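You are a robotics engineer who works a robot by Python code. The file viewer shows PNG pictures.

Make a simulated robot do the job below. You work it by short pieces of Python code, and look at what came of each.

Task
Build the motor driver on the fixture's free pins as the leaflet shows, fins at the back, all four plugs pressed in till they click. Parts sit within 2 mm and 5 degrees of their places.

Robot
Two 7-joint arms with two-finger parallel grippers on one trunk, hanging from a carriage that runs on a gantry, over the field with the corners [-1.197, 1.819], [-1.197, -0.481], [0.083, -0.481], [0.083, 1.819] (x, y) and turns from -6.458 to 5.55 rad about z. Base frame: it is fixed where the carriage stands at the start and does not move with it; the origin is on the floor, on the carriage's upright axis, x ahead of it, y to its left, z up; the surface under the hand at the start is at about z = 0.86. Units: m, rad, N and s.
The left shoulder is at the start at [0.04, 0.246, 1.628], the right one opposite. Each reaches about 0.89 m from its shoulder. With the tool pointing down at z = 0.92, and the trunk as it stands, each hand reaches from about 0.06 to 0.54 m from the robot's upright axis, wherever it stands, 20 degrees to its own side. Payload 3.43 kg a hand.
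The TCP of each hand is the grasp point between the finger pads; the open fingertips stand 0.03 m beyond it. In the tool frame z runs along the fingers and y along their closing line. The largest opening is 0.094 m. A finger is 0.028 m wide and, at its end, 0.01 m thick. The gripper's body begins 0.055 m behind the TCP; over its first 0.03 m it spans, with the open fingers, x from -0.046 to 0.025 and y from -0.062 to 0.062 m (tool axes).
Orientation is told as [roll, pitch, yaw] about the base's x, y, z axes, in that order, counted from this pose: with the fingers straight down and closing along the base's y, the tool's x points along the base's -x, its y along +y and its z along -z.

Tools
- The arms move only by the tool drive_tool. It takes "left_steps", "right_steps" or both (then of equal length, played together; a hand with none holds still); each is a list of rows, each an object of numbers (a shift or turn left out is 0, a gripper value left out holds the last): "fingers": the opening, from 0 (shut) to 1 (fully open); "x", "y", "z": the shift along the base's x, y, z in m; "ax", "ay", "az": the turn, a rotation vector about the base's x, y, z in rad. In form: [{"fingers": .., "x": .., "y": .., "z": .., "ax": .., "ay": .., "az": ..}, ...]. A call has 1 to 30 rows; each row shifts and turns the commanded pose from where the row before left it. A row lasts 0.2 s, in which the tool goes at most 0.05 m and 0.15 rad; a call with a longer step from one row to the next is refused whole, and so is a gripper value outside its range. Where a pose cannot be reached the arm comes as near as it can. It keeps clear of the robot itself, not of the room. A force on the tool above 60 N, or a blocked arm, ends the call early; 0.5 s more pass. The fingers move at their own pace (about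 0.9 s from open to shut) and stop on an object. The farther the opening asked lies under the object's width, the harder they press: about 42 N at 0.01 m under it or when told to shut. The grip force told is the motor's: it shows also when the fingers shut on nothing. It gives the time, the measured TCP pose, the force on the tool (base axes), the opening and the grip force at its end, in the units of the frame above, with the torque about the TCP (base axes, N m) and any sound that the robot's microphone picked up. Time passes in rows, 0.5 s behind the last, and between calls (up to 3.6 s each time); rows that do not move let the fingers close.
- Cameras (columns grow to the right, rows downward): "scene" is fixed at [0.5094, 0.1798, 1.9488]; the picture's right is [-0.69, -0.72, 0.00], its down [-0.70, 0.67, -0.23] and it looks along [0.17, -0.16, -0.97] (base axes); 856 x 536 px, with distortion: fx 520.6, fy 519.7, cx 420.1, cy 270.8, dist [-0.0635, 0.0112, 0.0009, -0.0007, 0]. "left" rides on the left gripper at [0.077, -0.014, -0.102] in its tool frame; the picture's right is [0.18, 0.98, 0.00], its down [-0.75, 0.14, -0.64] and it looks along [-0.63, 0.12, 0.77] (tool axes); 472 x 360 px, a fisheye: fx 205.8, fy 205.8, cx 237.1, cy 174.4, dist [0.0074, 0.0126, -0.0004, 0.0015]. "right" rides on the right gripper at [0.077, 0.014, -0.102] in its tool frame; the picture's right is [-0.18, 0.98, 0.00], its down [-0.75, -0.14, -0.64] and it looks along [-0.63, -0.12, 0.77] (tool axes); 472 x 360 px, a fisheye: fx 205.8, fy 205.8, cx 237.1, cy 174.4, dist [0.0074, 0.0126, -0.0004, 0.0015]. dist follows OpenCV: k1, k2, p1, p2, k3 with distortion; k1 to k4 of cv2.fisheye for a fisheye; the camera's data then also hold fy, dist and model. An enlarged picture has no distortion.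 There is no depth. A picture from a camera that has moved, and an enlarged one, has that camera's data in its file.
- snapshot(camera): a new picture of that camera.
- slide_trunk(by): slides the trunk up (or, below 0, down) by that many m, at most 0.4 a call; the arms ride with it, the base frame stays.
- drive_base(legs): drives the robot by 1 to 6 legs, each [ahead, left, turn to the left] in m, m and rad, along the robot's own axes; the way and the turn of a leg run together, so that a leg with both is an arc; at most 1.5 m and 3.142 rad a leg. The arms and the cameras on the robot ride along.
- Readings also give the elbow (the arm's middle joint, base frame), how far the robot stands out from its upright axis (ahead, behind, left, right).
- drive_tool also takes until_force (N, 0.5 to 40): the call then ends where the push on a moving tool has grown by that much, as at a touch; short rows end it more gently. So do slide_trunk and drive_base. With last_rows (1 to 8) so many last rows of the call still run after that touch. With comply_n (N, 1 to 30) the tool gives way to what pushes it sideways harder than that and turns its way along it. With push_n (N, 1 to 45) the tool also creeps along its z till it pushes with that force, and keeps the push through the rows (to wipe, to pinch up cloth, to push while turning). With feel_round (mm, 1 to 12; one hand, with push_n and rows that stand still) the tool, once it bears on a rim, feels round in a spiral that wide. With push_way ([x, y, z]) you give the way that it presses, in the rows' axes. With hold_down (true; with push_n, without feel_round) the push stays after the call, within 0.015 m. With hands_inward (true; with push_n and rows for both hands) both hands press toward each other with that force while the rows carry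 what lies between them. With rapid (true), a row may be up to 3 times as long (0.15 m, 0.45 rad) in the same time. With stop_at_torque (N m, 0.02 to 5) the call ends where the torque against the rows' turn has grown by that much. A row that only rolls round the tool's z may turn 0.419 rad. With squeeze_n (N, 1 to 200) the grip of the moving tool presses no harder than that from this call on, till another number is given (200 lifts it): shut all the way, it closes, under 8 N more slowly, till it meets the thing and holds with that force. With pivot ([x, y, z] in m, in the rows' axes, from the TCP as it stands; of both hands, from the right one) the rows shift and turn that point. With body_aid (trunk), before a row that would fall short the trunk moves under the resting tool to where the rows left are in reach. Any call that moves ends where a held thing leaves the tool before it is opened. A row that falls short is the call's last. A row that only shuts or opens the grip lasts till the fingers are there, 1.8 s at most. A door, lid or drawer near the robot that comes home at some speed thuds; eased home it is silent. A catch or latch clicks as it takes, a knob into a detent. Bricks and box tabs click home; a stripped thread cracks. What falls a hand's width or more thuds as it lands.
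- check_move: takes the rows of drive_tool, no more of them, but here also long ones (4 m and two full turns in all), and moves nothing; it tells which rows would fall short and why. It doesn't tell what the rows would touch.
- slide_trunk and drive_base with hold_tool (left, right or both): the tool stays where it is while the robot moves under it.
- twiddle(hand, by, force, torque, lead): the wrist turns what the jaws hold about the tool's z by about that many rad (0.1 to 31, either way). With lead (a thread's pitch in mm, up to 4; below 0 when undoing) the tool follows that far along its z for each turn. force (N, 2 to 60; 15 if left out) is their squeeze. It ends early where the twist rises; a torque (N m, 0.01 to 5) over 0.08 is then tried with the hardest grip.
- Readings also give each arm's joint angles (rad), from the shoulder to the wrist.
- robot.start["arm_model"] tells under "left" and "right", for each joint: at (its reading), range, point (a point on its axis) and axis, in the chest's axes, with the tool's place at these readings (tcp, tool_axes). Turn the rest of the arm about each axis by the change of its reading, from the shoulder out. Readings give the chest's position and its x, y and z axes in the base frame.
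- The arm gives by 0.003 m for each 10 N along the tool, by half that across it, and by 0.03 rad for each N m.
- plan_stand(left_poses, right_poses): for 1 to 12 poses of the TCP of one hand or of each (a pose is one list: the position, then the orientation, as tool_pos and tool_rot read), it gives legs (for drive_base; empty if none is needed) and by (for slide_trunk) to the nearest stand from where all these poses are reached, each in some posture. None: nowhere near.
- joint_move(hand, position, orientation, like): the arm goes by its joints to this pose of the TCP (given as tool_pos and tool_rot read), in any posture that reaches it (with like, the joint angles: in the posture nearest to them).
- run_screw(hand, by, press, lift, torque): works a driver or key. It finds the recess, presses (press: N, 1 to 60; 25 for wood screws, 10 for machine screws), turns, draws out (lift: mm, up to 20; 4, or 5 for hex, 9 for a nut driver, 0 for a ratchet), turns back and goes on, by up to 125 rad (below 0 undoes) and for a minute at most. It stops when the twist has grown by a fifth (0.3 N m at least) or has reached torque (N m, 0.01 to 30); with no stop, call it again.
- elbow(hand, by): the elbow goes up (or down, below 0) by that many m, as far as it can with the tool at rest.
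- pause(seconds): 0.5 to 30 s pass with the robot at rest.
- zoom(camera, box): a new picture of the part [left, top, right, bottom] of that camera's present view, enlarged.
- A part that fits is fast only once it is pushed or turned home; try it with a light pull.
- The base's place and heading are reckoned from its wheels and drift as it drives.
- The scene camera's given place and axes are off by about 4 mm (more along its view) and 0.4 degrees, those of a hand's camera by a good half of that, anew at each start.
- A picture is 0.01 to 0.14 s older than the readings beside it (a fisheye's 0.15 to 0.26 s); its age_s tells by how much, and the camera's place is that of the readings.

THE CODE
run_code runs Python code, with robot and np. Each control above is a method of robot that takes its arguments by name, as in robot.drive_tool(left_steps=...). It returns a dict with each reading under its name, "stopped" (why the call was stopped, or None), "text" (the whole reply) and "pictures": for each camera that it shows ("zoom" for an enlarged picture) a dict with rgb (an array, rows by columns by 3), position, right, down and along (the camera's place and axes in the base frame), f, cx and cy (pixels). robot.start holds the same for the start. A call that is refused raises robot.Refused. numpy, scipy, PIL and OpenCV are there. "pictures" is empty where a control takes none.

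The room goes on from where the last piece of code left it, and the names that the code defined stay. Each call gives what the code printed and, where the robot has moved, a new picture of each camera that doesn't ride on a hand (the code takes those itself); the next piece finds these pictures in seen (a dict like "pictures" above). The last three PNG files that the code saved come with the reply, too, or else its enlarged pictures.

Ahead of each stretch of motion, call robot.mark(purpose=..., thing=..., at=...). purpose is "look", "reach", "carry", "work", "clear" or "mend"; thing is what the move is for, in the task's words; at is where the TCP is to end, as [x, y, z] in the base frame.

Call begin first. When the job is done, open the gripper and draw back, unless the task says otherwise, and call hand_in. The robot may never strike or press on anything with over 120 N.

Request:
begin()

```text
The code runs in /workdir/runs/start0.
time_s: 0.0
left_tool_pos: [0.4873, 0.2702, 1.0835]
left_tool_rot: [0.0, 0.0, 0.001]
left_ft_force: [0.0, -0.6, -0.5]
left_wrist_torque: [0.03, 0.01, 0.03]
left_gripper_width: 0.0939
left_grasp_force: 0.1
left_joint angles: [0.164, 0.009, 0.049, 1.421, 0.03, -1.585, -0.079]
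left_elbow: [0.1277, 0.2508, 1.2977]
right_tool_pos: [0.5399, -0.2114, 1.1735]
right_tool_rot: [-0.001, 0.001, 0.0]
right_ft_force: [0.5, 0.8, -0.1]
right_wrist_torque: [-0.03, -0.01, -0.04]
right_gripper_width: 0.0939
right_grasp_force: 0.1
right_joint angles: [0.337, -0.017, -0.082, 1.443, 0.049, -1.78, 0.035]
right_elbow: [0.182, -0.2384, 1.3187]
trunk travel left (down, up): [-0.781, 0.0]
robot x, y, heading: [0.0003, 0.0015, 0.002]
stands out: [0.586, 0.094, 0.333, 0.305]
chest position: [-0.0002, -0.001, 1.6283]
chest axes: [[1.0, 0.0, 0.0], [0.0, 1.0, 0.0], [0.0, 0.0, 1.0]]
at 0 s; pictures: scene
```

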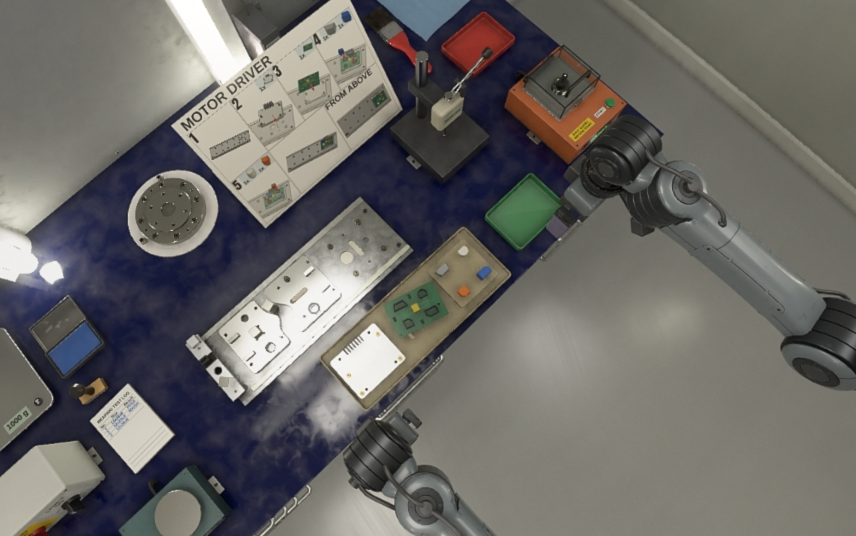

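```python
from PIL import Image
import os
def save(p,name):
    Image.fromarray(p['rgb']).save(name)
r=robot.zoom(camera='scene',box=[165,0,415,235]); p=r['pictures']['zoom']; print(p['rgb'].shape, {k:v for k,v in p.items() if k!='rgb'}); save(p,'leaf.png')
r=robot.zoom(camera='scene',box=[180,190,420,410]); save(r['pictures']['zoom'],'fix.png')
r=robot.zoom(camera='scene',box=[315,220,515,415]); save(r['pictures']['zoom'],'tray.png')
print(robot.start.keys()); print(robot.start['arm_model'])
```

```text
(537, 856, 3) {'position': array([0.5094, 0.1798, 1.9488]), 'right': array([-0.6912, -0.7227,  0.    ]), 'down': array([-0.7029,  0.6723, -0.2322]), 'along': array([ 0.1678, -0.1605, -0.9727]), 'f': 1142.6, 'cx': 722.3, 'cy': 615.2, 'age_s': 0.098}
dict_keys(['stopped', 'text', 'time_s', 'left_tool_pos', 'left_tool_rot', 'left_ft_force', 'left_wrist_torque', 'left_gripper_width', 'left_grasp_force', 'left_joint angles', 'left_elbow', 'right_tool_pos', 'right_tool_rot', 'right_ft_force', 'right_wrist_torque', 'right_gripper_width', 'right_grasp_force', 'right_joint angles', 'right_elbow', 'trunk travel left (down, up)', 'robot x, y, heading', 'stands out', 'chest position', 'chest axes', 'pictures', 'arm_model'])
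{'left': {'at': [0.16336, 0.00855, 0.04887, 1.42122, 0.02932, -1.58476, -0.07871], 'range': [[-1.15192, 2.96706], [-0.40143, 2.56563], [-2.56563, 2.56563], [0.03491, 2.51327], [-1.46608, 1.46608], [-2.00713, 2.00713], [-3.00197, 3.00197]], 'point': [[0.04, 0.1732, 0.0], [0.04, 0.2462, 0.0], [0.0565, 0.247, -0.1003], [0.1259, 0.2506, -0.3292], [0.409, 0.2646, -0.3565], [0.4869, 0.2708, -0.3554], [0.4869, 0.2708, -0.4104]], 'axis': [[0.0, -1.0, 0.0], [0.9867, 0.0, 0.1626], [-0.1625, -0.0085, 0.9867], [0.0495, -0.9988, -0.0004], [-0.0139, -0.0011, 0.9999], [0.0787, -0.9969, 0.0], [0.0, 0.0, 1.0]], 'slides': [False, False, False, False, False, False, False], 'tcp': [0.4869, 0.2708, -0.5454], 'tool_axes': [[-1.0, 0.0, 0.0], [0.0, 1.0, 0.0], [0.0, 0.0, -1.0]]}, 'right': {'at': [0.33702, -0.01798, -0.08238, 1.44304, 0.04957, -1.78058, 0.03526], 'range': [[-1.15192, 2.96706], [-0.40143, 2.56563], [-2.56563, 2.56563], [0.03491, 2.51327], [-1.46608, 1.46608], [-2.00713, 2.00713], [-3.00197, 3.00197]], 'point': [[0.04, -0.1732, 0.0], [0.04, -0.2462, 0.0], [0.0736, -0.2444, -0.0959], [0.1814, -0.2375, -0.3093], [0.4638, -0.2135, -0.281], [0.5402, -0.2109, -0.2647], [0.5402, -0.2109, -0.3197]], 'axis': [[0.0, -1.0, 0.0], [-0.9437, 0.0, -0.3307], [0.3306, 0.018, -0.9436], [0.0836, -0.9964, 0.0103], [0.2081, 0.0074, -0.9781], [0.0352, -0.9994, 0.0], [0.0, 0.0, -1.0]], 'slides': [False, False, False, False, False, False, False], 'tcp': [0.5402, -0.2109, -0.4547], 'tool_axes': [[-1.0, 0.0, 0.0], [0.0, 1.0, 0.0], [0.0, 0.0, -1.0]]}}
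at 0 s; pictures: leaf.png, fix.png, tray.png
```

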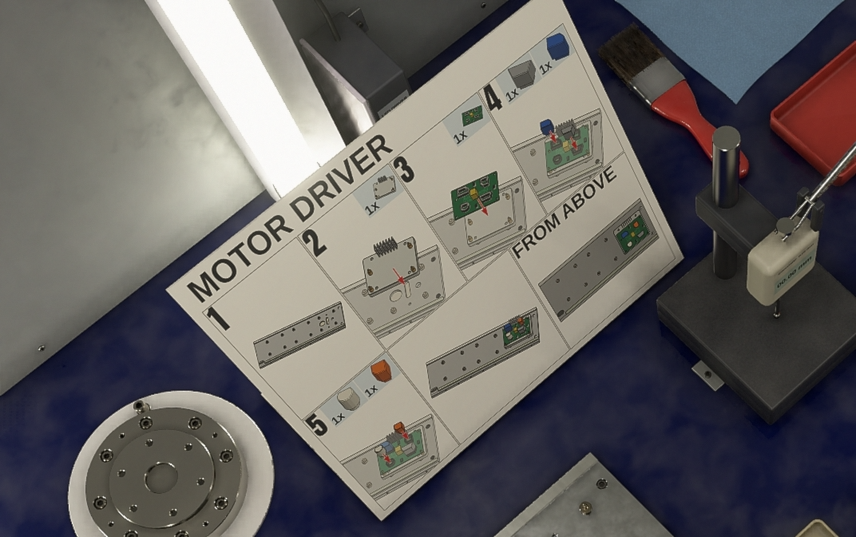

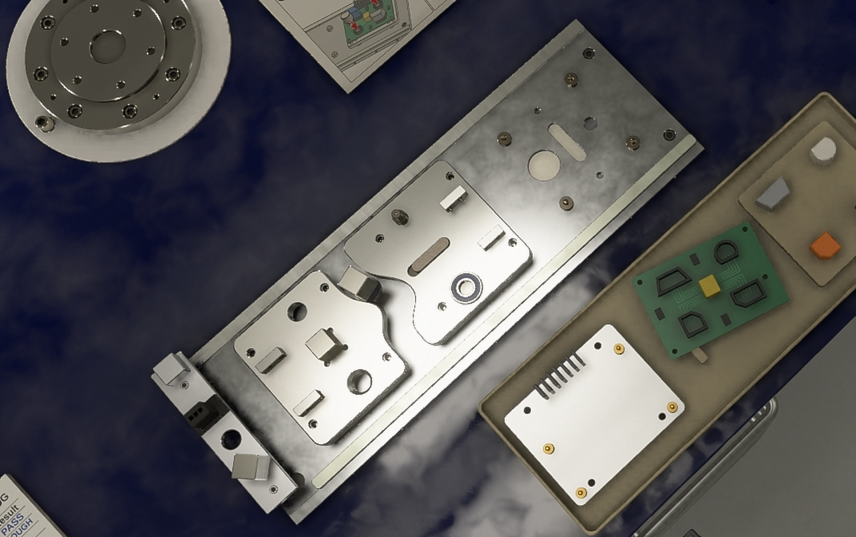

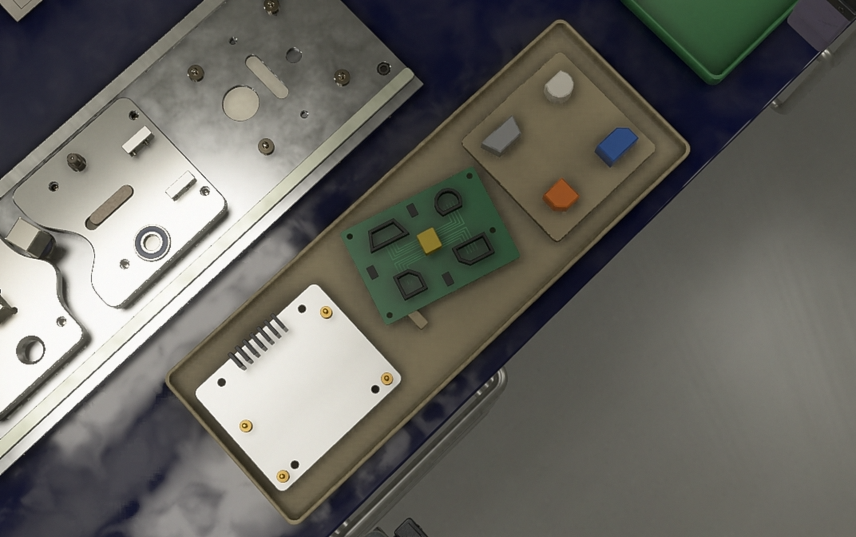

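```python
import cv2
def Z(box,name=None,cam='scene',rot=0):
    r=robot.zoom(camera=cam,box=box); p=r['pictures']['zoom']
    if name:
        im=Image.fromarray(p['rgb'])
        if rot: im=im.rotate(rot,expand=True,resample=Image.BICUBIC)
        im.save(name)
    return p
Z([240,60,340,150],'a.png',rot=-37)
Z([295,0,395,90],'b.png',rot=-37)
Z([225,140,325,230],'c.png',rot=-37)
```

```text
at 0 s; pictures: a.png, b.png, c.png
```

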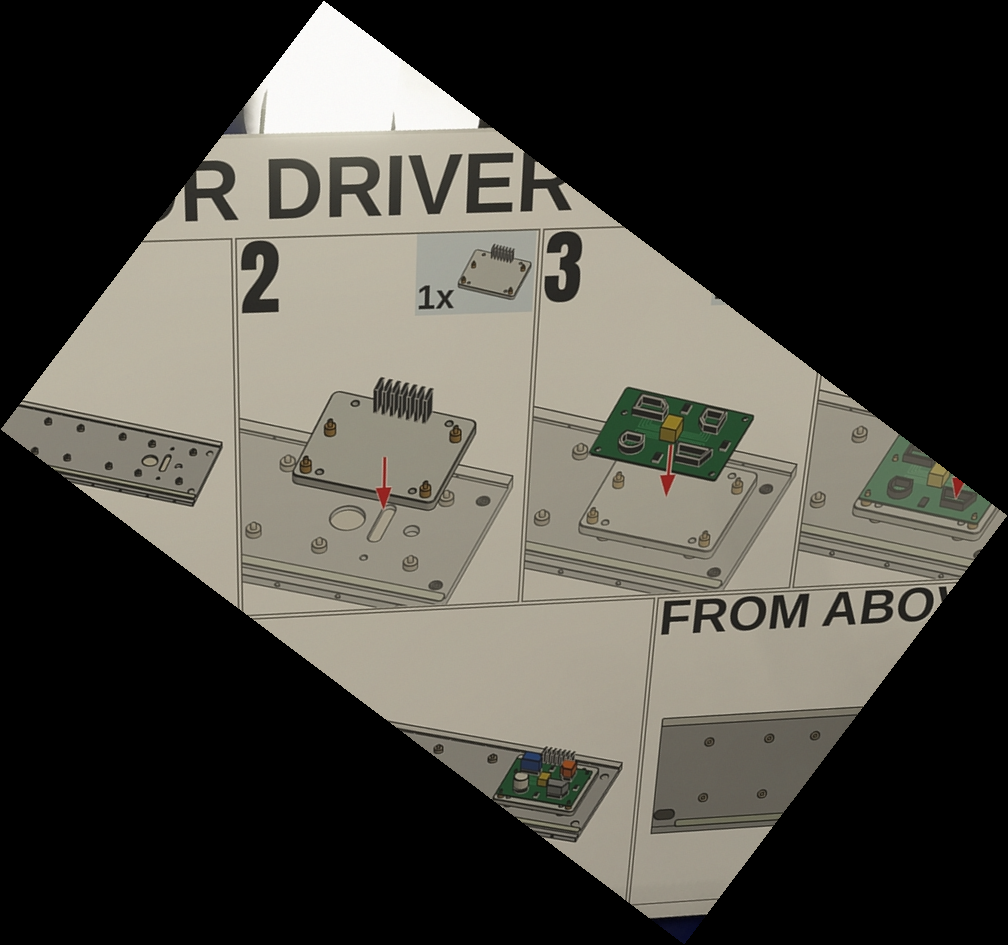

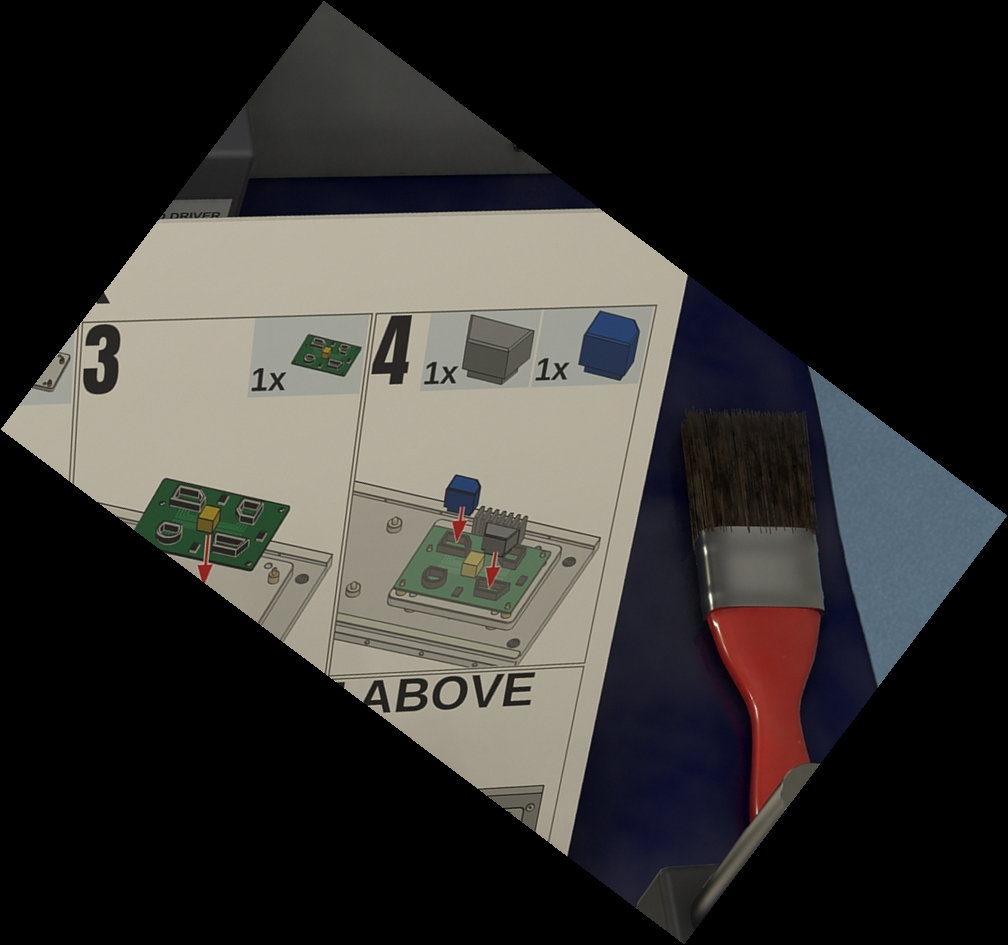

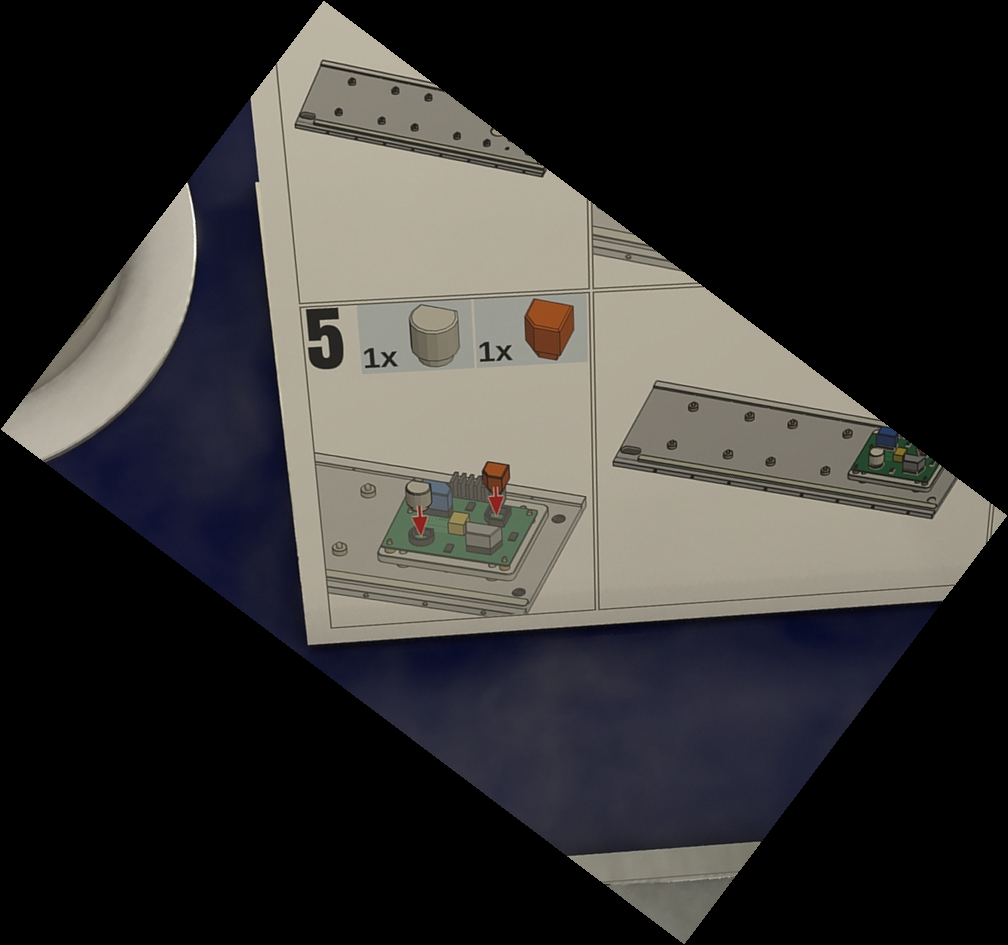

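```python
Z([325,70,405,140],'a.png',rot=-37)
Z([280,120,350,180],'b.png',rot=-37)
pf=Z([310,195,420,285],'c.png')
```

```text
at 0 s; pictures: a.png, b.png, c.png
```

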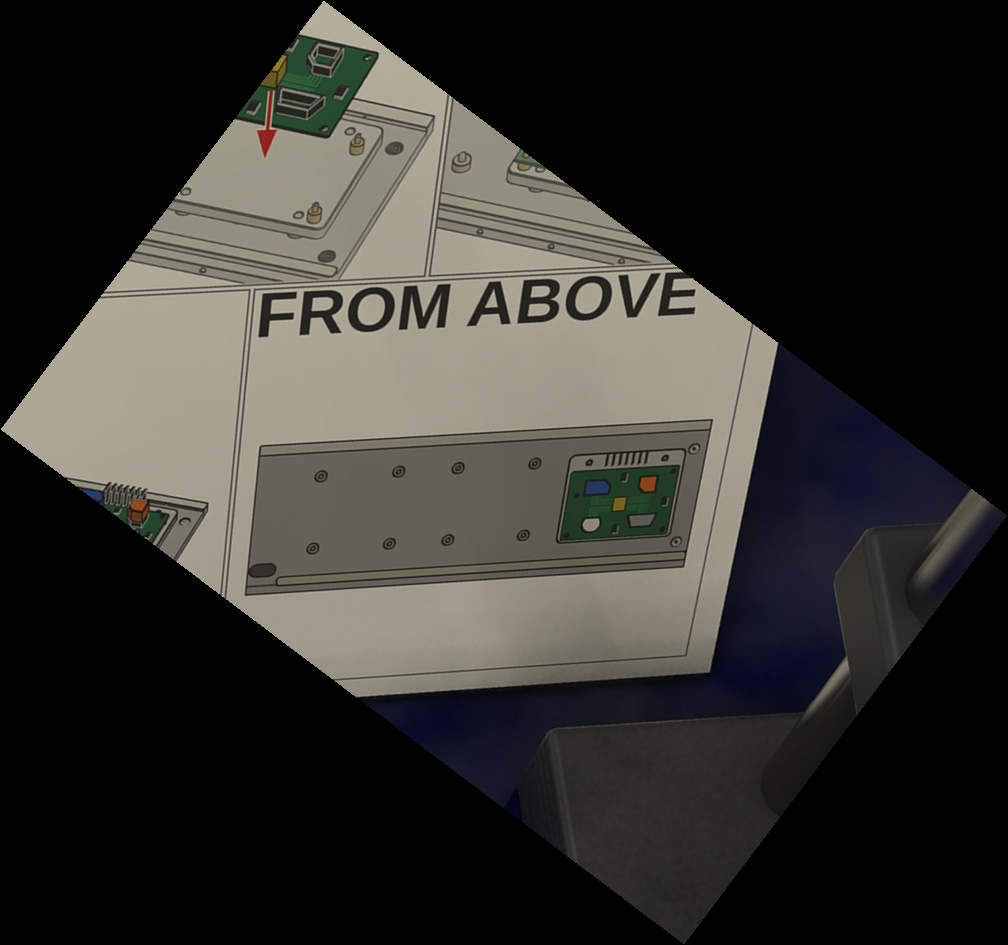

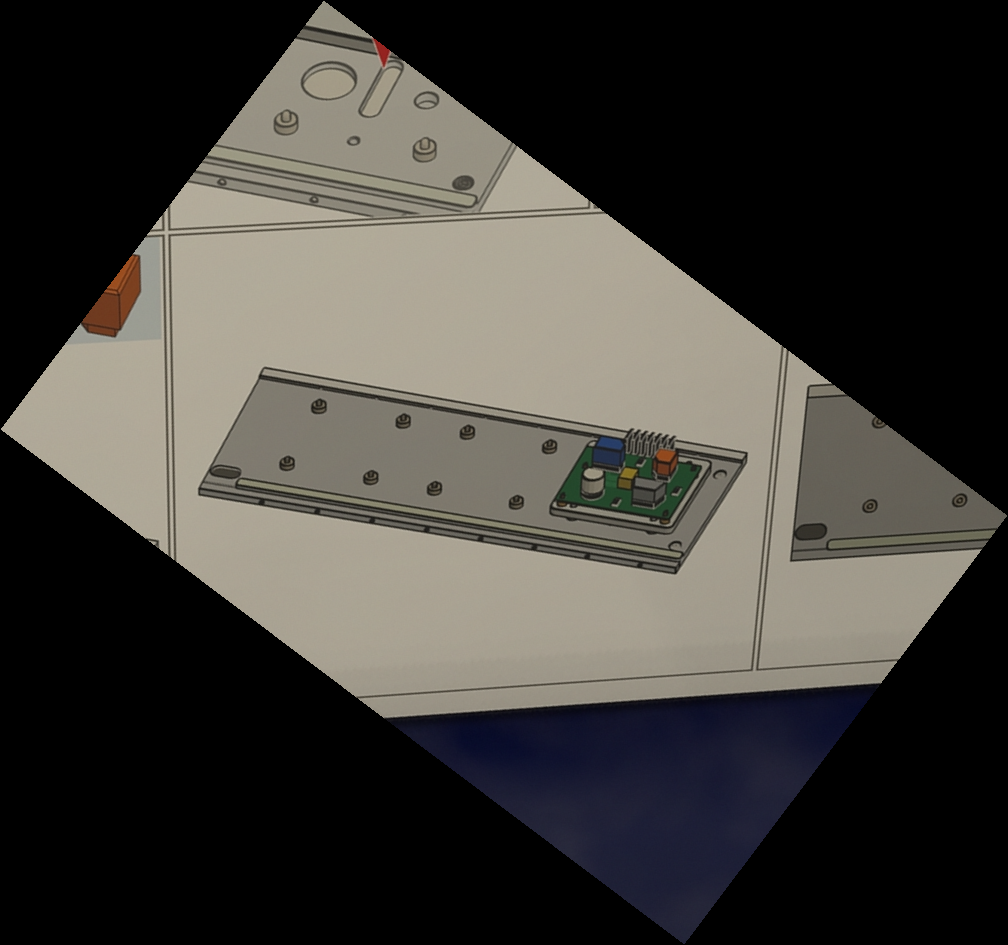

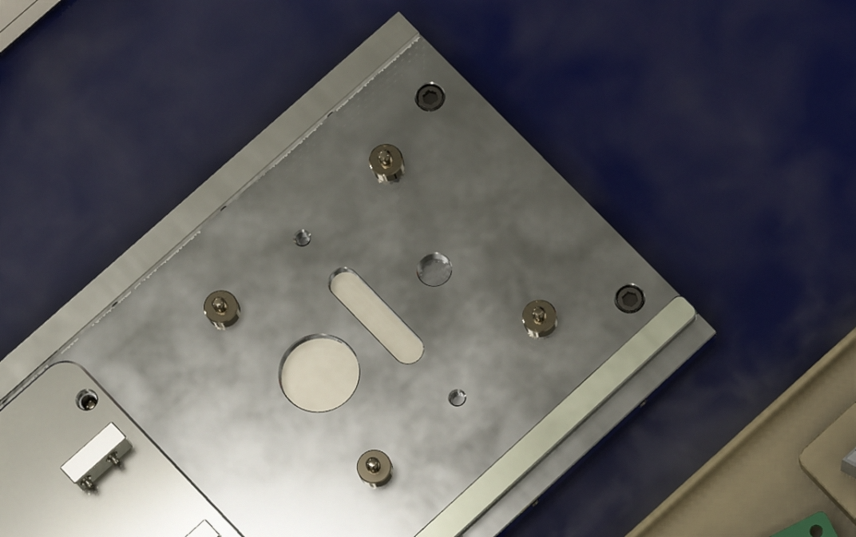

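```python
ph=Z([322,318,414,404],'a.png')
pb=Z([378,275,455,343],'b.png')
pp=Z([425,238,505,310],'c.png')
for p in (pf,ph,pb,pp): print({k:v for k,v in p.items() if k in('f','cx','cy')})
```

```text
{'f': 3086.6, 'cx': 755.8, 'cy': 452.3}
{'f': 3215.9, 'cx': 751.3, 'cy': -292.2}
{'f': 4098.5, 'cx': 456.2, 'cy': -33.5}
{'f': 3867.6, 'cx': 93.3, 'cy': 244.4}
at 0 s; pictures: a.png, b.png, c.png
```

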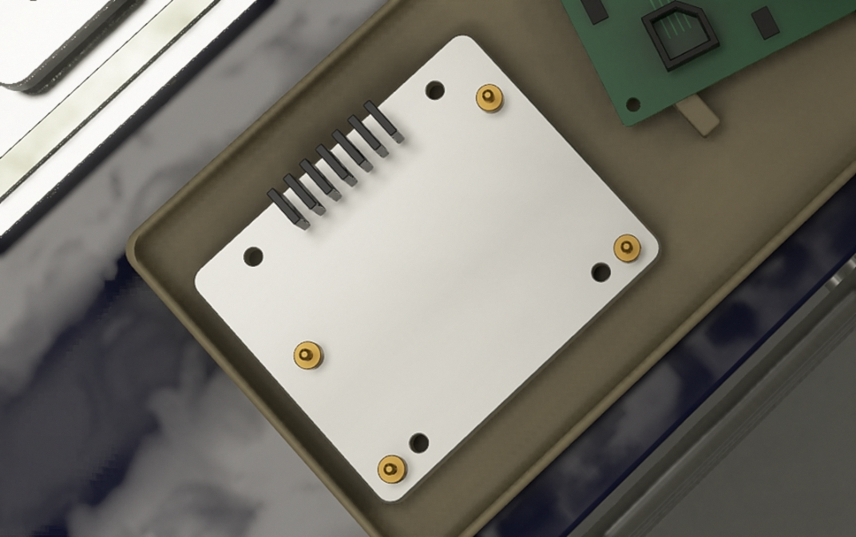

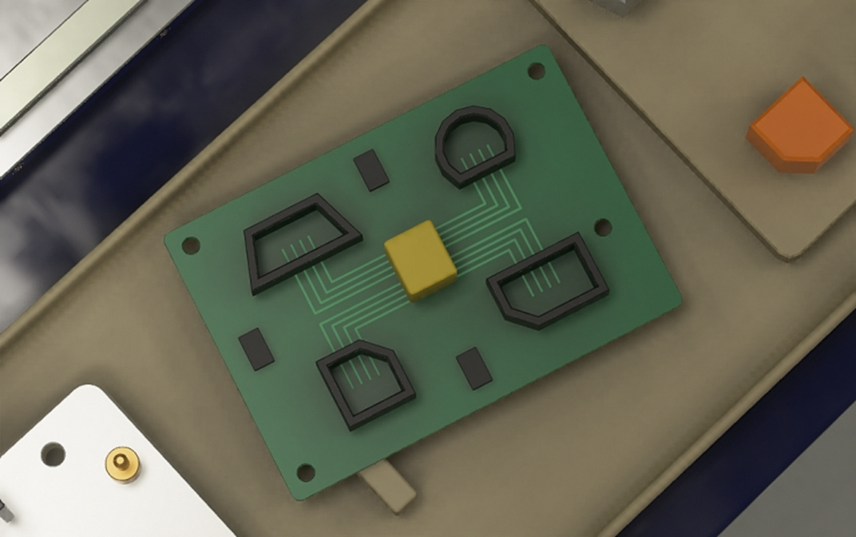

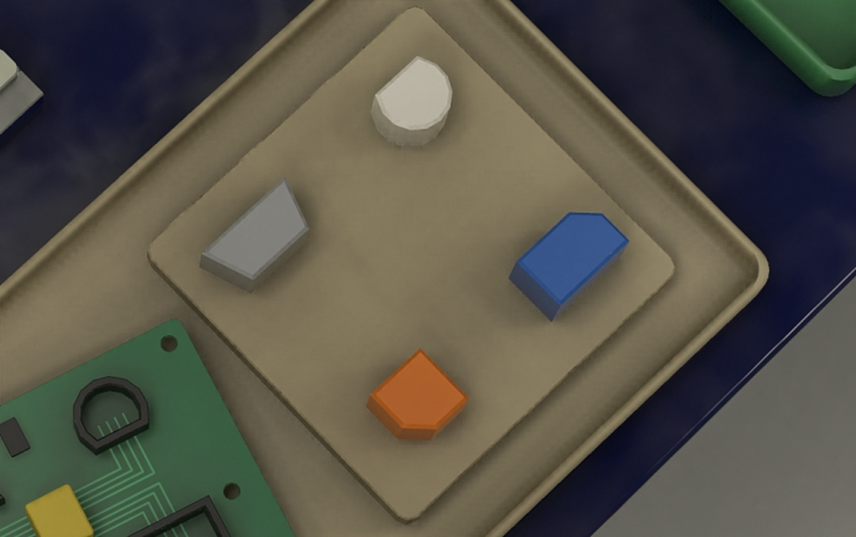

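```python
def ray(p,u,v):
    x=(u-p['cx'])/p['f']; y=(v-p['cy'])/p.get('fy',p['f'])
    if 'dist' in p and p['dist'] is not None:
        K=np.eye(3); pt=np.array([[[x,y]]],float)
        if 'fish' in str(p.get('model','')):
            x,y=cv2.fisheye.undistortPoints(pt,K,np.array(p['dist'],float))[0,0]
        else:
            x,y=cv2.undistortPoints(pt,K,np.array(p['dist'],float))[0,0]
    d=np.array(p['along'])+x*np.array(p['right'])+y*np.array(p['down'])
    return np.array(p['position'],float),d/np.linalg.norm(d)
def bp(p,u,v,z):
    o,d=ray(p,u,v); return o+d*(z-o[2])/d[2]
def proj(p,P):
    P=np.atleast_2d(P)-np.array(p['position'])
    X=np.stack([P@np.array(p['right']),P@np.array(p['down']),P@np.array(p['along'])],-1)
    x=X[:,0]/X[:,2]; y=X[:,1]/X[:,2]
    if 'dist' in p and p['dist'] is not None:
        k=p['dist']
        if 'fish' in str(p.get('model','')):
            rr=np.hypot(X[:,0],X[:,1]); th=np.arctan2(rr,X[:,2]); td=th*(1+k[0]*th**2+k[1]*th**4+k[2]*th**6+k[3]*th**8)
            x=X[:,0]/np.maximum(rr,1e-12)*td; y=X[:,1]/np.maximum(rr,1e-12)*td
        else:
            r2=x*x+y*y; c=1+k[0]*r2+k[1]*r2**2+k[4]*r2**3
            x,y=x*c+2*k[2]*x*y+k[3]*(r2+2*x*x), y*c+k[2]*(r2+2*y*y)+2*k[3]*x*y
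    return np.stack([x*p['f']+p['cx'],y*p.get('fy',p['f'])+p['cy']],-1)
def tri(obs):
    A=np.zeros((3,3));b=np.zeros(3)
    for p,u,v in obs:
        o,d=ray(p,u,v); M=np.eye(3)-np.outer(d,d); A+=M;b+=M@o
    P=np.linalg.solve(A,b)
    return P,[np.linalg.norm(np.cross(P-ray(p,u,v)[0],ray(p,u,v)[1])) for p,u,v in obs]
def ortho(p,c,z,half,res,name=None,grid=None):
    # up = +x, left = +y
    hx,hy=half if hasattr(half,'__len__') else (half,half)
    xs=c[0]+hx-np.arange(int(2*hx/res))*res; ys=c[1]+hy-np.arange(int(2*hy/res))*res
    X,Y=np.meshgrid(xs,ys,indexing='ij')
    uv=proj(p,np.stack([X.ravel(),Y.ravel(),np.full(X.size,z)],-1)).reshape(X.shape+(2,)).astype(np.float32)
    im=cv2.remap(p['rgb'],uv[...,0],uv[...,1],cv2.INTER_CUBIC)
    if grid:
        im=im.copy()
        for gx in np.arange(np.ceil(xs[-1]/grid),np.floor(xs[0]/grid)+1)*grid:
            i=int(round((xs[0]-gx)/res)); cv2.line(im,(0,i),(12,i),(255,255,0),1); cv2.putText(im,'%.3f'%gx,(14,i+4),0,0.4,(255,255,0),1)
        for gy in np.arange(np.ceil(ys[-1]/grid),np.floor(ys[0]/grid)+1)*grid:
            j=int(round((ys[0]-gy)/res)); cv2.line(im,(j,0),(j,12),(255,255,0),1); cv2.putText(im,'%.3f'%gy,(j-20,24),0,0.4,(255,255,0),1)
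    if name: Image.fromarray(im).save(name)
    return im
S0=robot.start['pictures']['scene']; print({k:v for k,v in S0.items() if k!='rgb'})
ortho(S0,(0.75,0.15),0.87,(0.4,0.6),0.001,'a.png',grid=0.1)
L0=robot.snapshot(camera='left')['pictures']['left']; R0=robot.snapshot(camera='right')['pictures']['right']
print({k:v for k,v in L0.items() if k!='rgb'})
Image.fromarray(L0['rgb']).resize((944,720),Image.BICUBIC).save('b.png'); Image.fromarray(R0['rgb']).resize((944,720),Image.BICUBIC).save('c.png')
```

```text
{'position': array([0.5094, 0.1798, 1.9488]), 'right': array([-0.6912, -0.7227,  0.    ]), 'down': array([-0.7029,  0.6723, -0.2322]), 'along': array([ 0.1678, -0.1605, -0.9727]), 'f': 520.6, 'cx': 420.1, 'cy': 270.8, 'fy': 519.7, 'dist': array([-0.0635,  0.0112,  0.0009, -0.0007,  0.    ]), 'model': 'radial', 'age_s': 0.098}
{'position': array([0.4106, 0.2569, 1.1841]), 'right': array([-1.835e-01,  9.830e-01,  4.000e-04]), 'down': array([0.7542, 0.1405, 0.6414]), 'along': array([ 0.6306,  0.118 , -0.7672]), 'f': 205.8, 'cx': 237.1, 'cy': 174.4, 'fy': 205.8, 'dist': array([ 0.0074,  0.0126, -0.0004,  0.0015]), 'model': 'fisheye', 'age_s': 0.175}
at 0 s; pictures: a.png, b.png, c.png
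```

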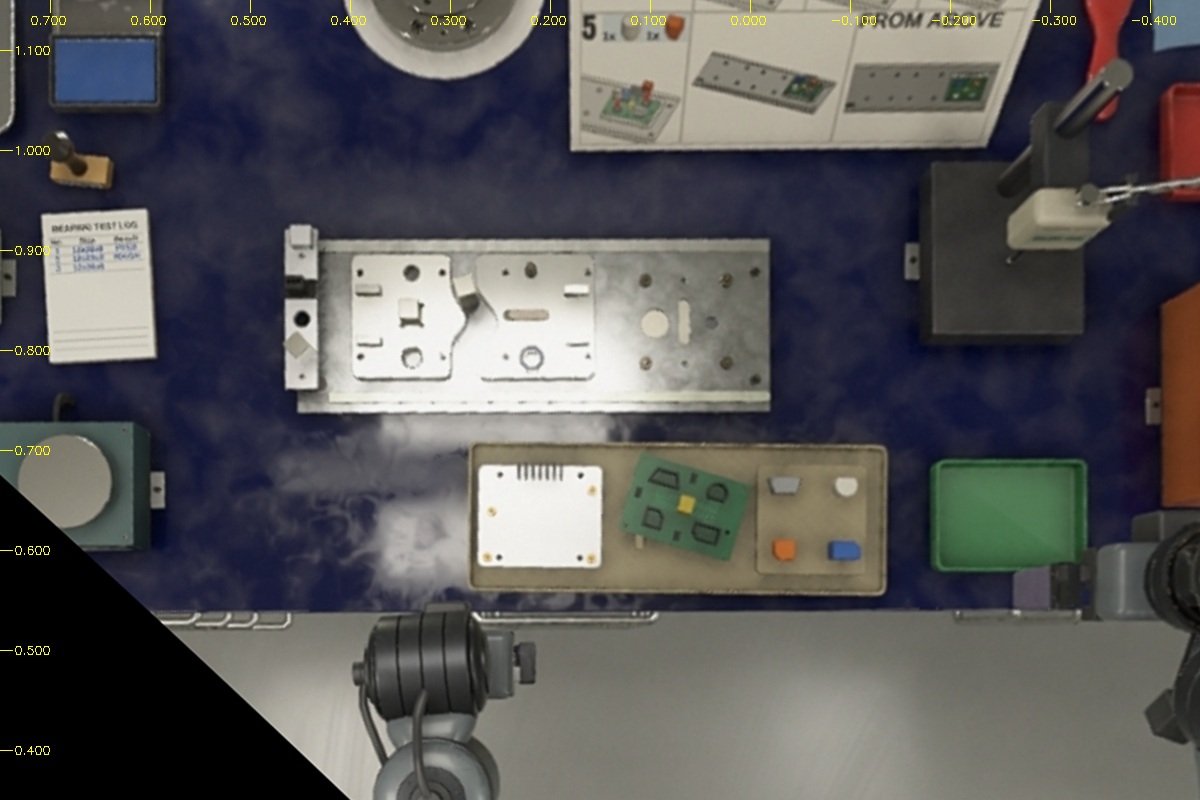

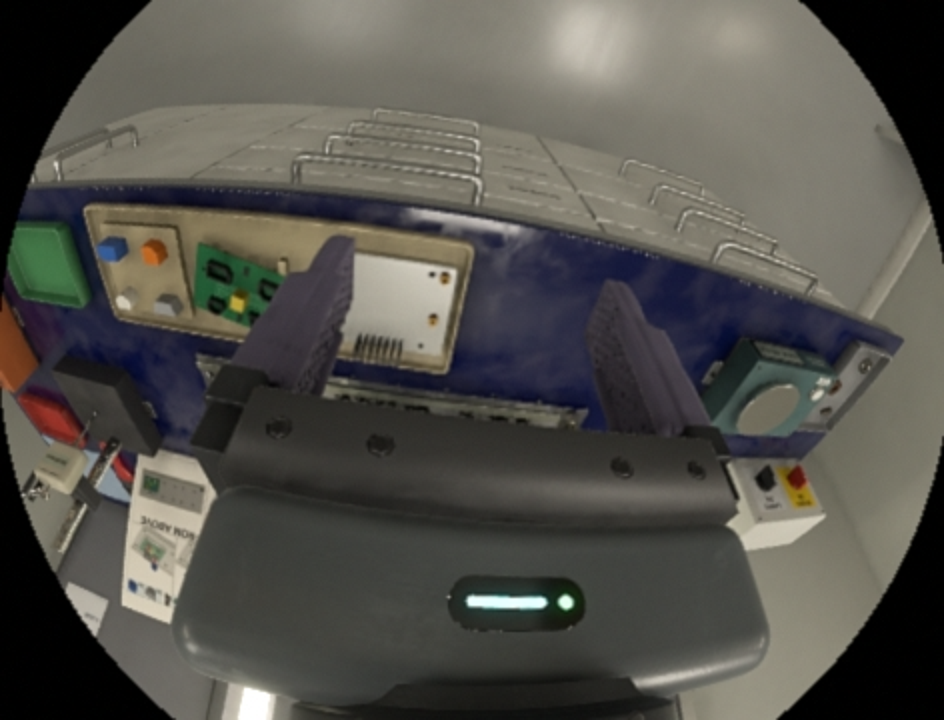

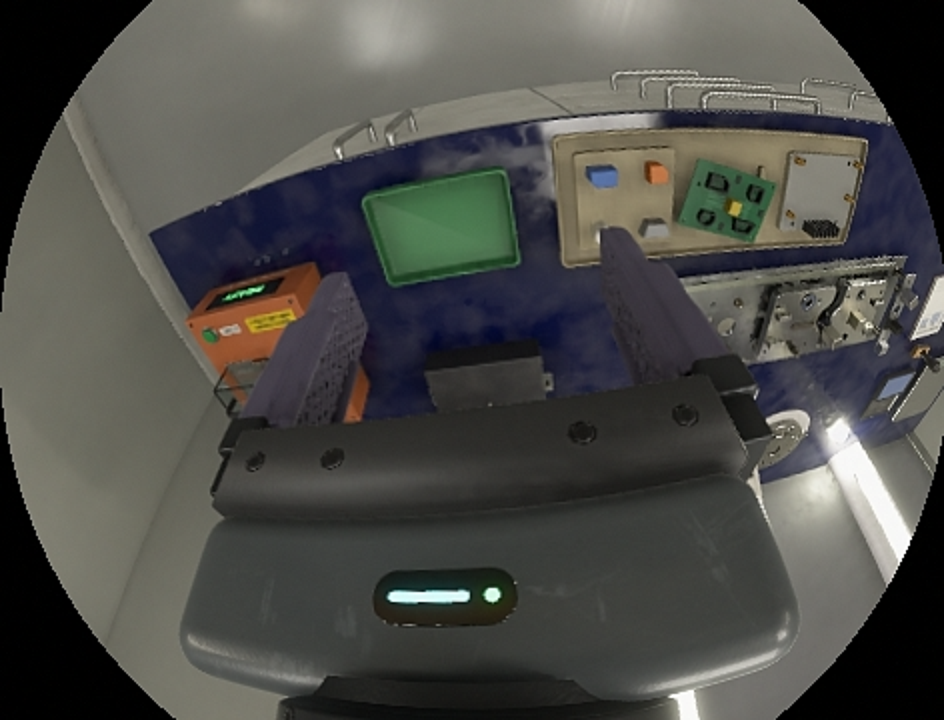

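```python
rz1=Z([335,65,440,130],'a.png',cam='right')
rz2=Z([275,60,350,135],'b.png',cam='right')
lz1=Z([155,115,245,195],'c.png',cam='left')
```

```text
at 0 s; pictures: a.png, b.png, c.png
```

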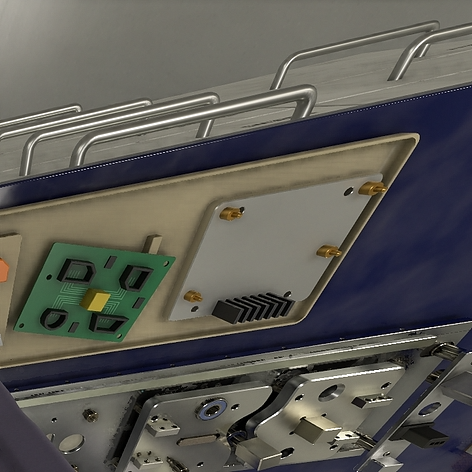

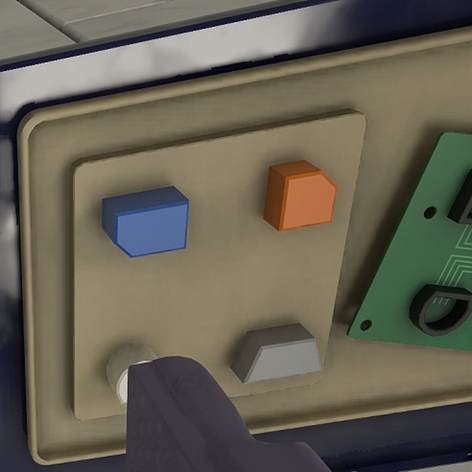

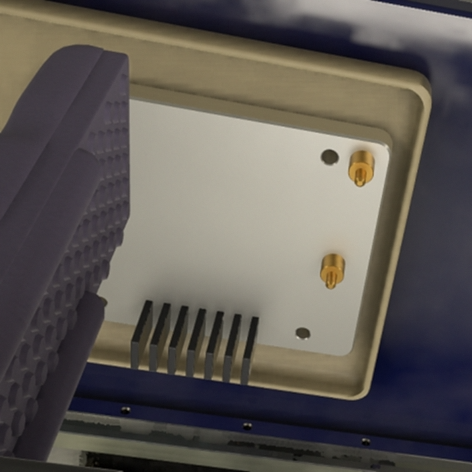

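```python
lz2=Z([38,98,150,170],'a.png',cam='left')
rz3=Z([335,130,400,190],'b.png',cam='right')
lz3=Z([55,225,115,290],'c.png',cam='left',rot=180)
```

```text
at 0 s; pictures: a.png, b.png, c.png
```

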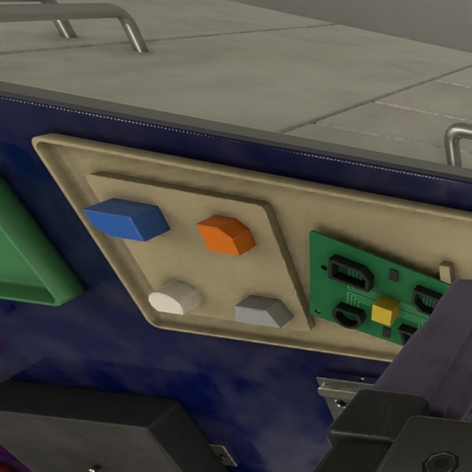

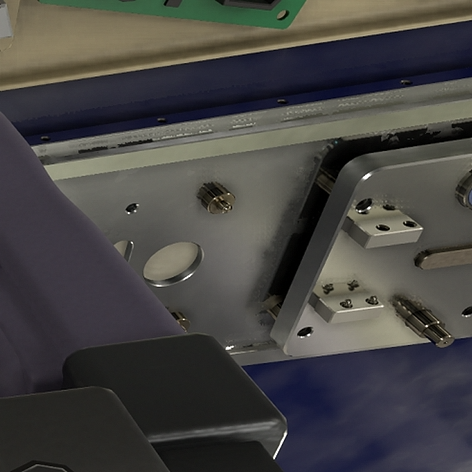

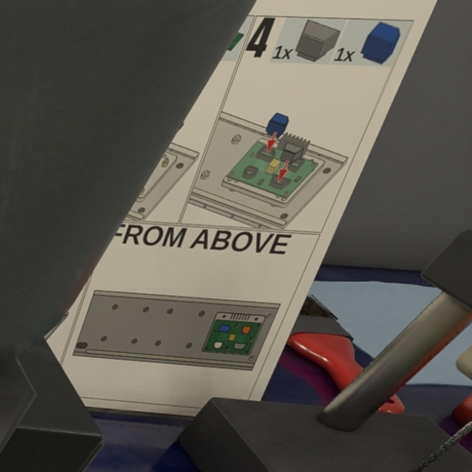

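```python
def ZU(box,name,cam,k=2):
    p=Z(box,None,cam); h,w=p['rgb'].shape[:2]
    Image.fromarray(p['rgb']).resize((w*k,h*k),Image.LANCZOS).save(name); return p
rz4=ZU([336,74,392,126],'a.png','right')
rz5=ZU([385,70,437,122],'b.png','right')
lz4=ZU([94,116,148,168],'c.png','left')
for p in (rz4,rz5,lz4,rz2,lz1): print(p['f'],p['cx'],p['cy'])
```

```text
954.1 -505.9 676.5
655.4 -582.8 614.4
1203.0 1026.6 465.3
944.8 -177.4 657.1
998.4 432.3 339.6
at 0 s; pictures: a.png, b.png, c.png
```

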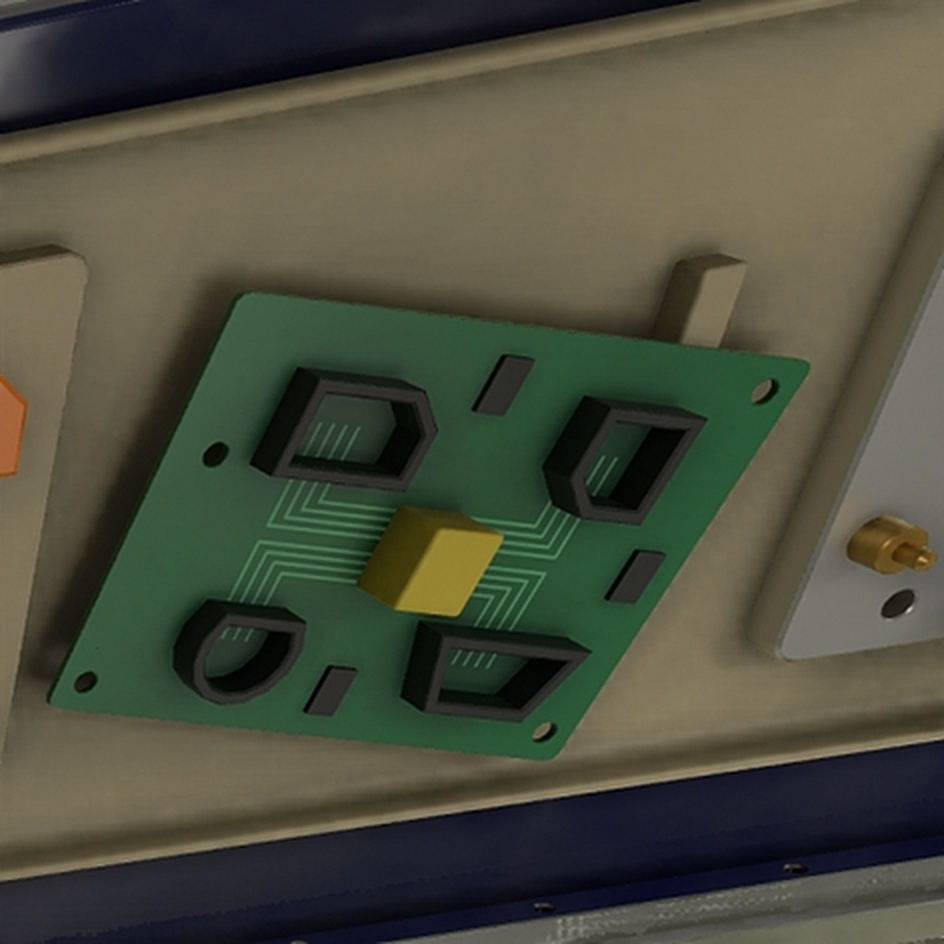

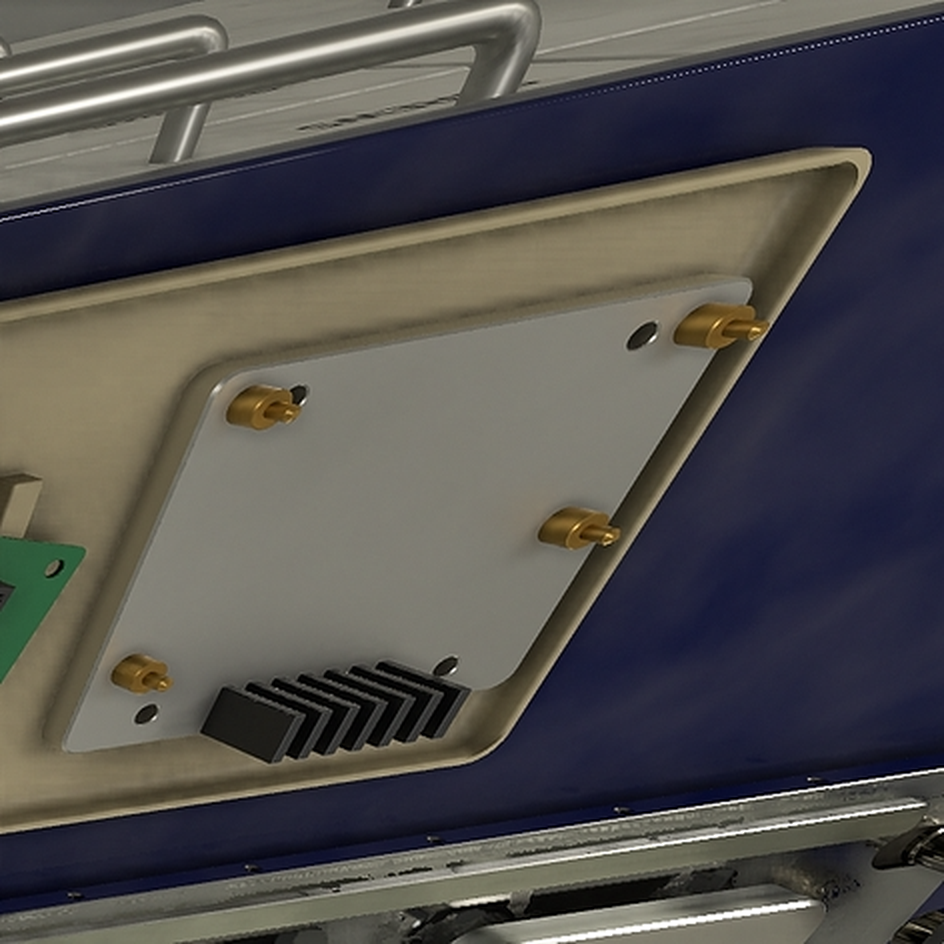

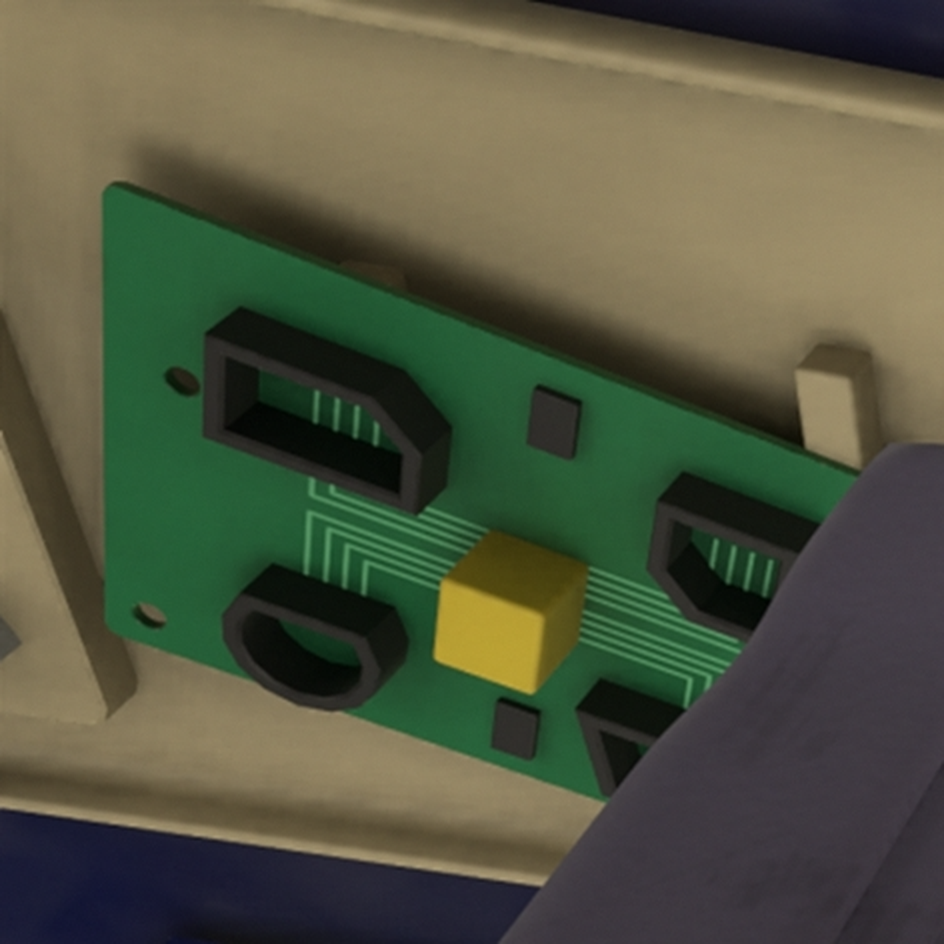

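```python
def h(p,u,v,k=2): return (p,(u+.5)/k-.5,(v+.5)/k-.5)
F={
'b_hole_blue':[(pb,603.5,227.5),h(rz4,215,454),h(lz4,182,380)],
'b_hole_white':[(pb,536.5,71),h(rz4,86,682),h(lz4,149,615)],
'b_hole_grey':[(pb,191,245.5),h(rz4,544,732)],
'b_hole_or':[(pb,305.5,472.5),h(rz4,764,391)],
'y_a':[(pb,384,238),h(rz4,461,617),h(lz4,535,694)],
'y_b':[(pb,431,219),h(rz4,397,610),h(lz4,435,659)],
'y_c':[(pb,456,267),h(rz4,437,527),h(lz4,441,585)],
'y_d':[(pb,409,290),h(rz4,503,535),h(lz4,545,621)],
'h_FL':[(ph,418.5,442.5),h(rz5,642,336),(lz1,329.5,157)],
'h_BL':[(ph,253,256.5),h(rz5,446,665),(lz1,303,333)],
'h_BR':[(ph,435,90.5),h(rz5,147,713)],
'h_FR':[(ph,600.5,272),h(rz5,296,397)],
'pinFL':[(ph,390,468),h(rz5,762,328),(lz1,360.5,184)],
'pinBL':[(ph,306,354),h(rz5,612,536),(lz1,331,287)],
'pinBR':[(ph,488,96),h(rz5,166,684)],
'pinFR':[(ph,626,246.5),h(rz5,294,412)],
'finR_back':[(ph,366,103),h(rz5,274,763),(lz1,134,368)],
'finR_front':[(ph,394,132),h(rz5,301,714),(lz1,134,342)],
'finL_back':[(ph,271,190),h(rz5,441,737),(lz1,245,384)],
'finL_front':[(ph,298,221),h(rz5,468,689),(lz1,247,358)],
'fixFL':[(pf,373,464),(rz3,228,209)],
'bighole':[(pf,319,372),(rz3,173,263)],
'smallhole':[(pf,457,397),(rz3,132,208)],
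'blue_a':[(pp,514,263),(rz2,186,248)],
'blue_b':[(pp,558,305),(rz2,189,198)],
'or_a':[(pp,420,349),(rz2,280,231)],
'or_b':[(pp,468,398),(rz2,285,176)],
'grey_a':[(pp,201,254),(rz2,322,372)],
'grey_b':[(pp,286,180),(rz2,243,383)],
}
np.set_printoptions(precision=4,suppress=True,linewidth=150)
for k,o in F.items():
    P,e=tri(o); print(k,P,np.round(np.array(e)*1000,1), tri(o[1:])[0] if len(o)==3 else '')
```

```text
b_hole_blue [0.6156 0.0235 0.8696] [1.3 2.4 1.4] [0.6148 0.0239 0.87  ]
b_hole_white [0.6588 0.0066 0.8696] [1.  2.3 1.4] [0.658  0.0069 0.8699]
b_hole_grey [0.6879 0.1062 0.8693] [1.5 1.5] 
b_hole_or [0.6223 0.1255 0.8698] [1.9 1.9] 
y_a [0.6516 0.0703 0.8849] [2.1 2.5 1.2] [0.6505 0.0713 0.8852]
y_b [0.6473 0.0574 0.8851] [1.4 2.  1.3] [0.6467 0.0581 0.8852]
y_c [0.6331 0.0613 0.8847] [1.7 3.2 1.9] [0.6321 0.062  0.885 ]
y_d [0.6371 0.0745 0.8845] [1.9 3.1 1.8] [0.636  0.0753 0.8848]
h_FL [0.5908 0.2525 0.8702] [1.9 2.4 1.7] [0.5901 0.2534 0.8702]
h_BL [0.6733 0.2516 0.8699] [1.8 2.4 1.7] [0.6725 0.2523 0.87  ]
h_BR [0.672  0.1703 0.8689] [1.8 1.8] 
h_FR [0.5891 0.1711 0.8702] [2.2 2.2] 
pinFL [0.5901 0.2639 0.8855] [2.2 2.8 2.3] [0.5895 0.2652 0.8852]
pinBL [0.6361 0.2593 0.8852] [1.9 2.4 2.3] [0.6358 0.2605 0.8848]
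pinBR [0.6564 0.1589 0.8834] [1.7 1.7] 
pinFR [0.5883 0.1596 0.8842] [2.2 2.2] 
finR_back [0.6814 0.19   0.8955] [1.3 1.9 1.5] [0.6808 0.1906 0.8956]
finR_front [0.6676 0.19   0.8959] [1.8 2.5 1.6] [0.6667 0.1908 0.8961]
finL_back [0.6813 0.232  0.8965] [2.2 2.  1.8] [0.6808 0.2332 0.8964]
finL_front [0.6678 0.2321 0.8962] [1.9 2.  1.6] [0.6672 0.2331 0.8962]
fixFL [0.7842 0.1052 0.879 ] [0.9 0.9] 
bighole [0.8263 0.0957 0.8664] [1.2 1.2] 
smallhole [0.7848 0.0658 0.8665] [1.1 1.1] 
blue_a [ 0.6055 -0.0773  0.8844] [1.6 1.6] 
blue_b [ 0.5876 -0.0774  0.8842] [2.3 2.3] 
or_a [ 0.6063 -0.0409  0.8831] [1.6 1.6] 
or_b [ 0.5868 -0.0409  0.8817] [2. 2.] 
grey_a [ 0.6693 -0.0157  0.8827] [1. 1.] 
grey_b [ 0.6684 -0.0485  0.8818] [0.9 0.9]
at 0 s; pictures: none, as the robot has not moved
```

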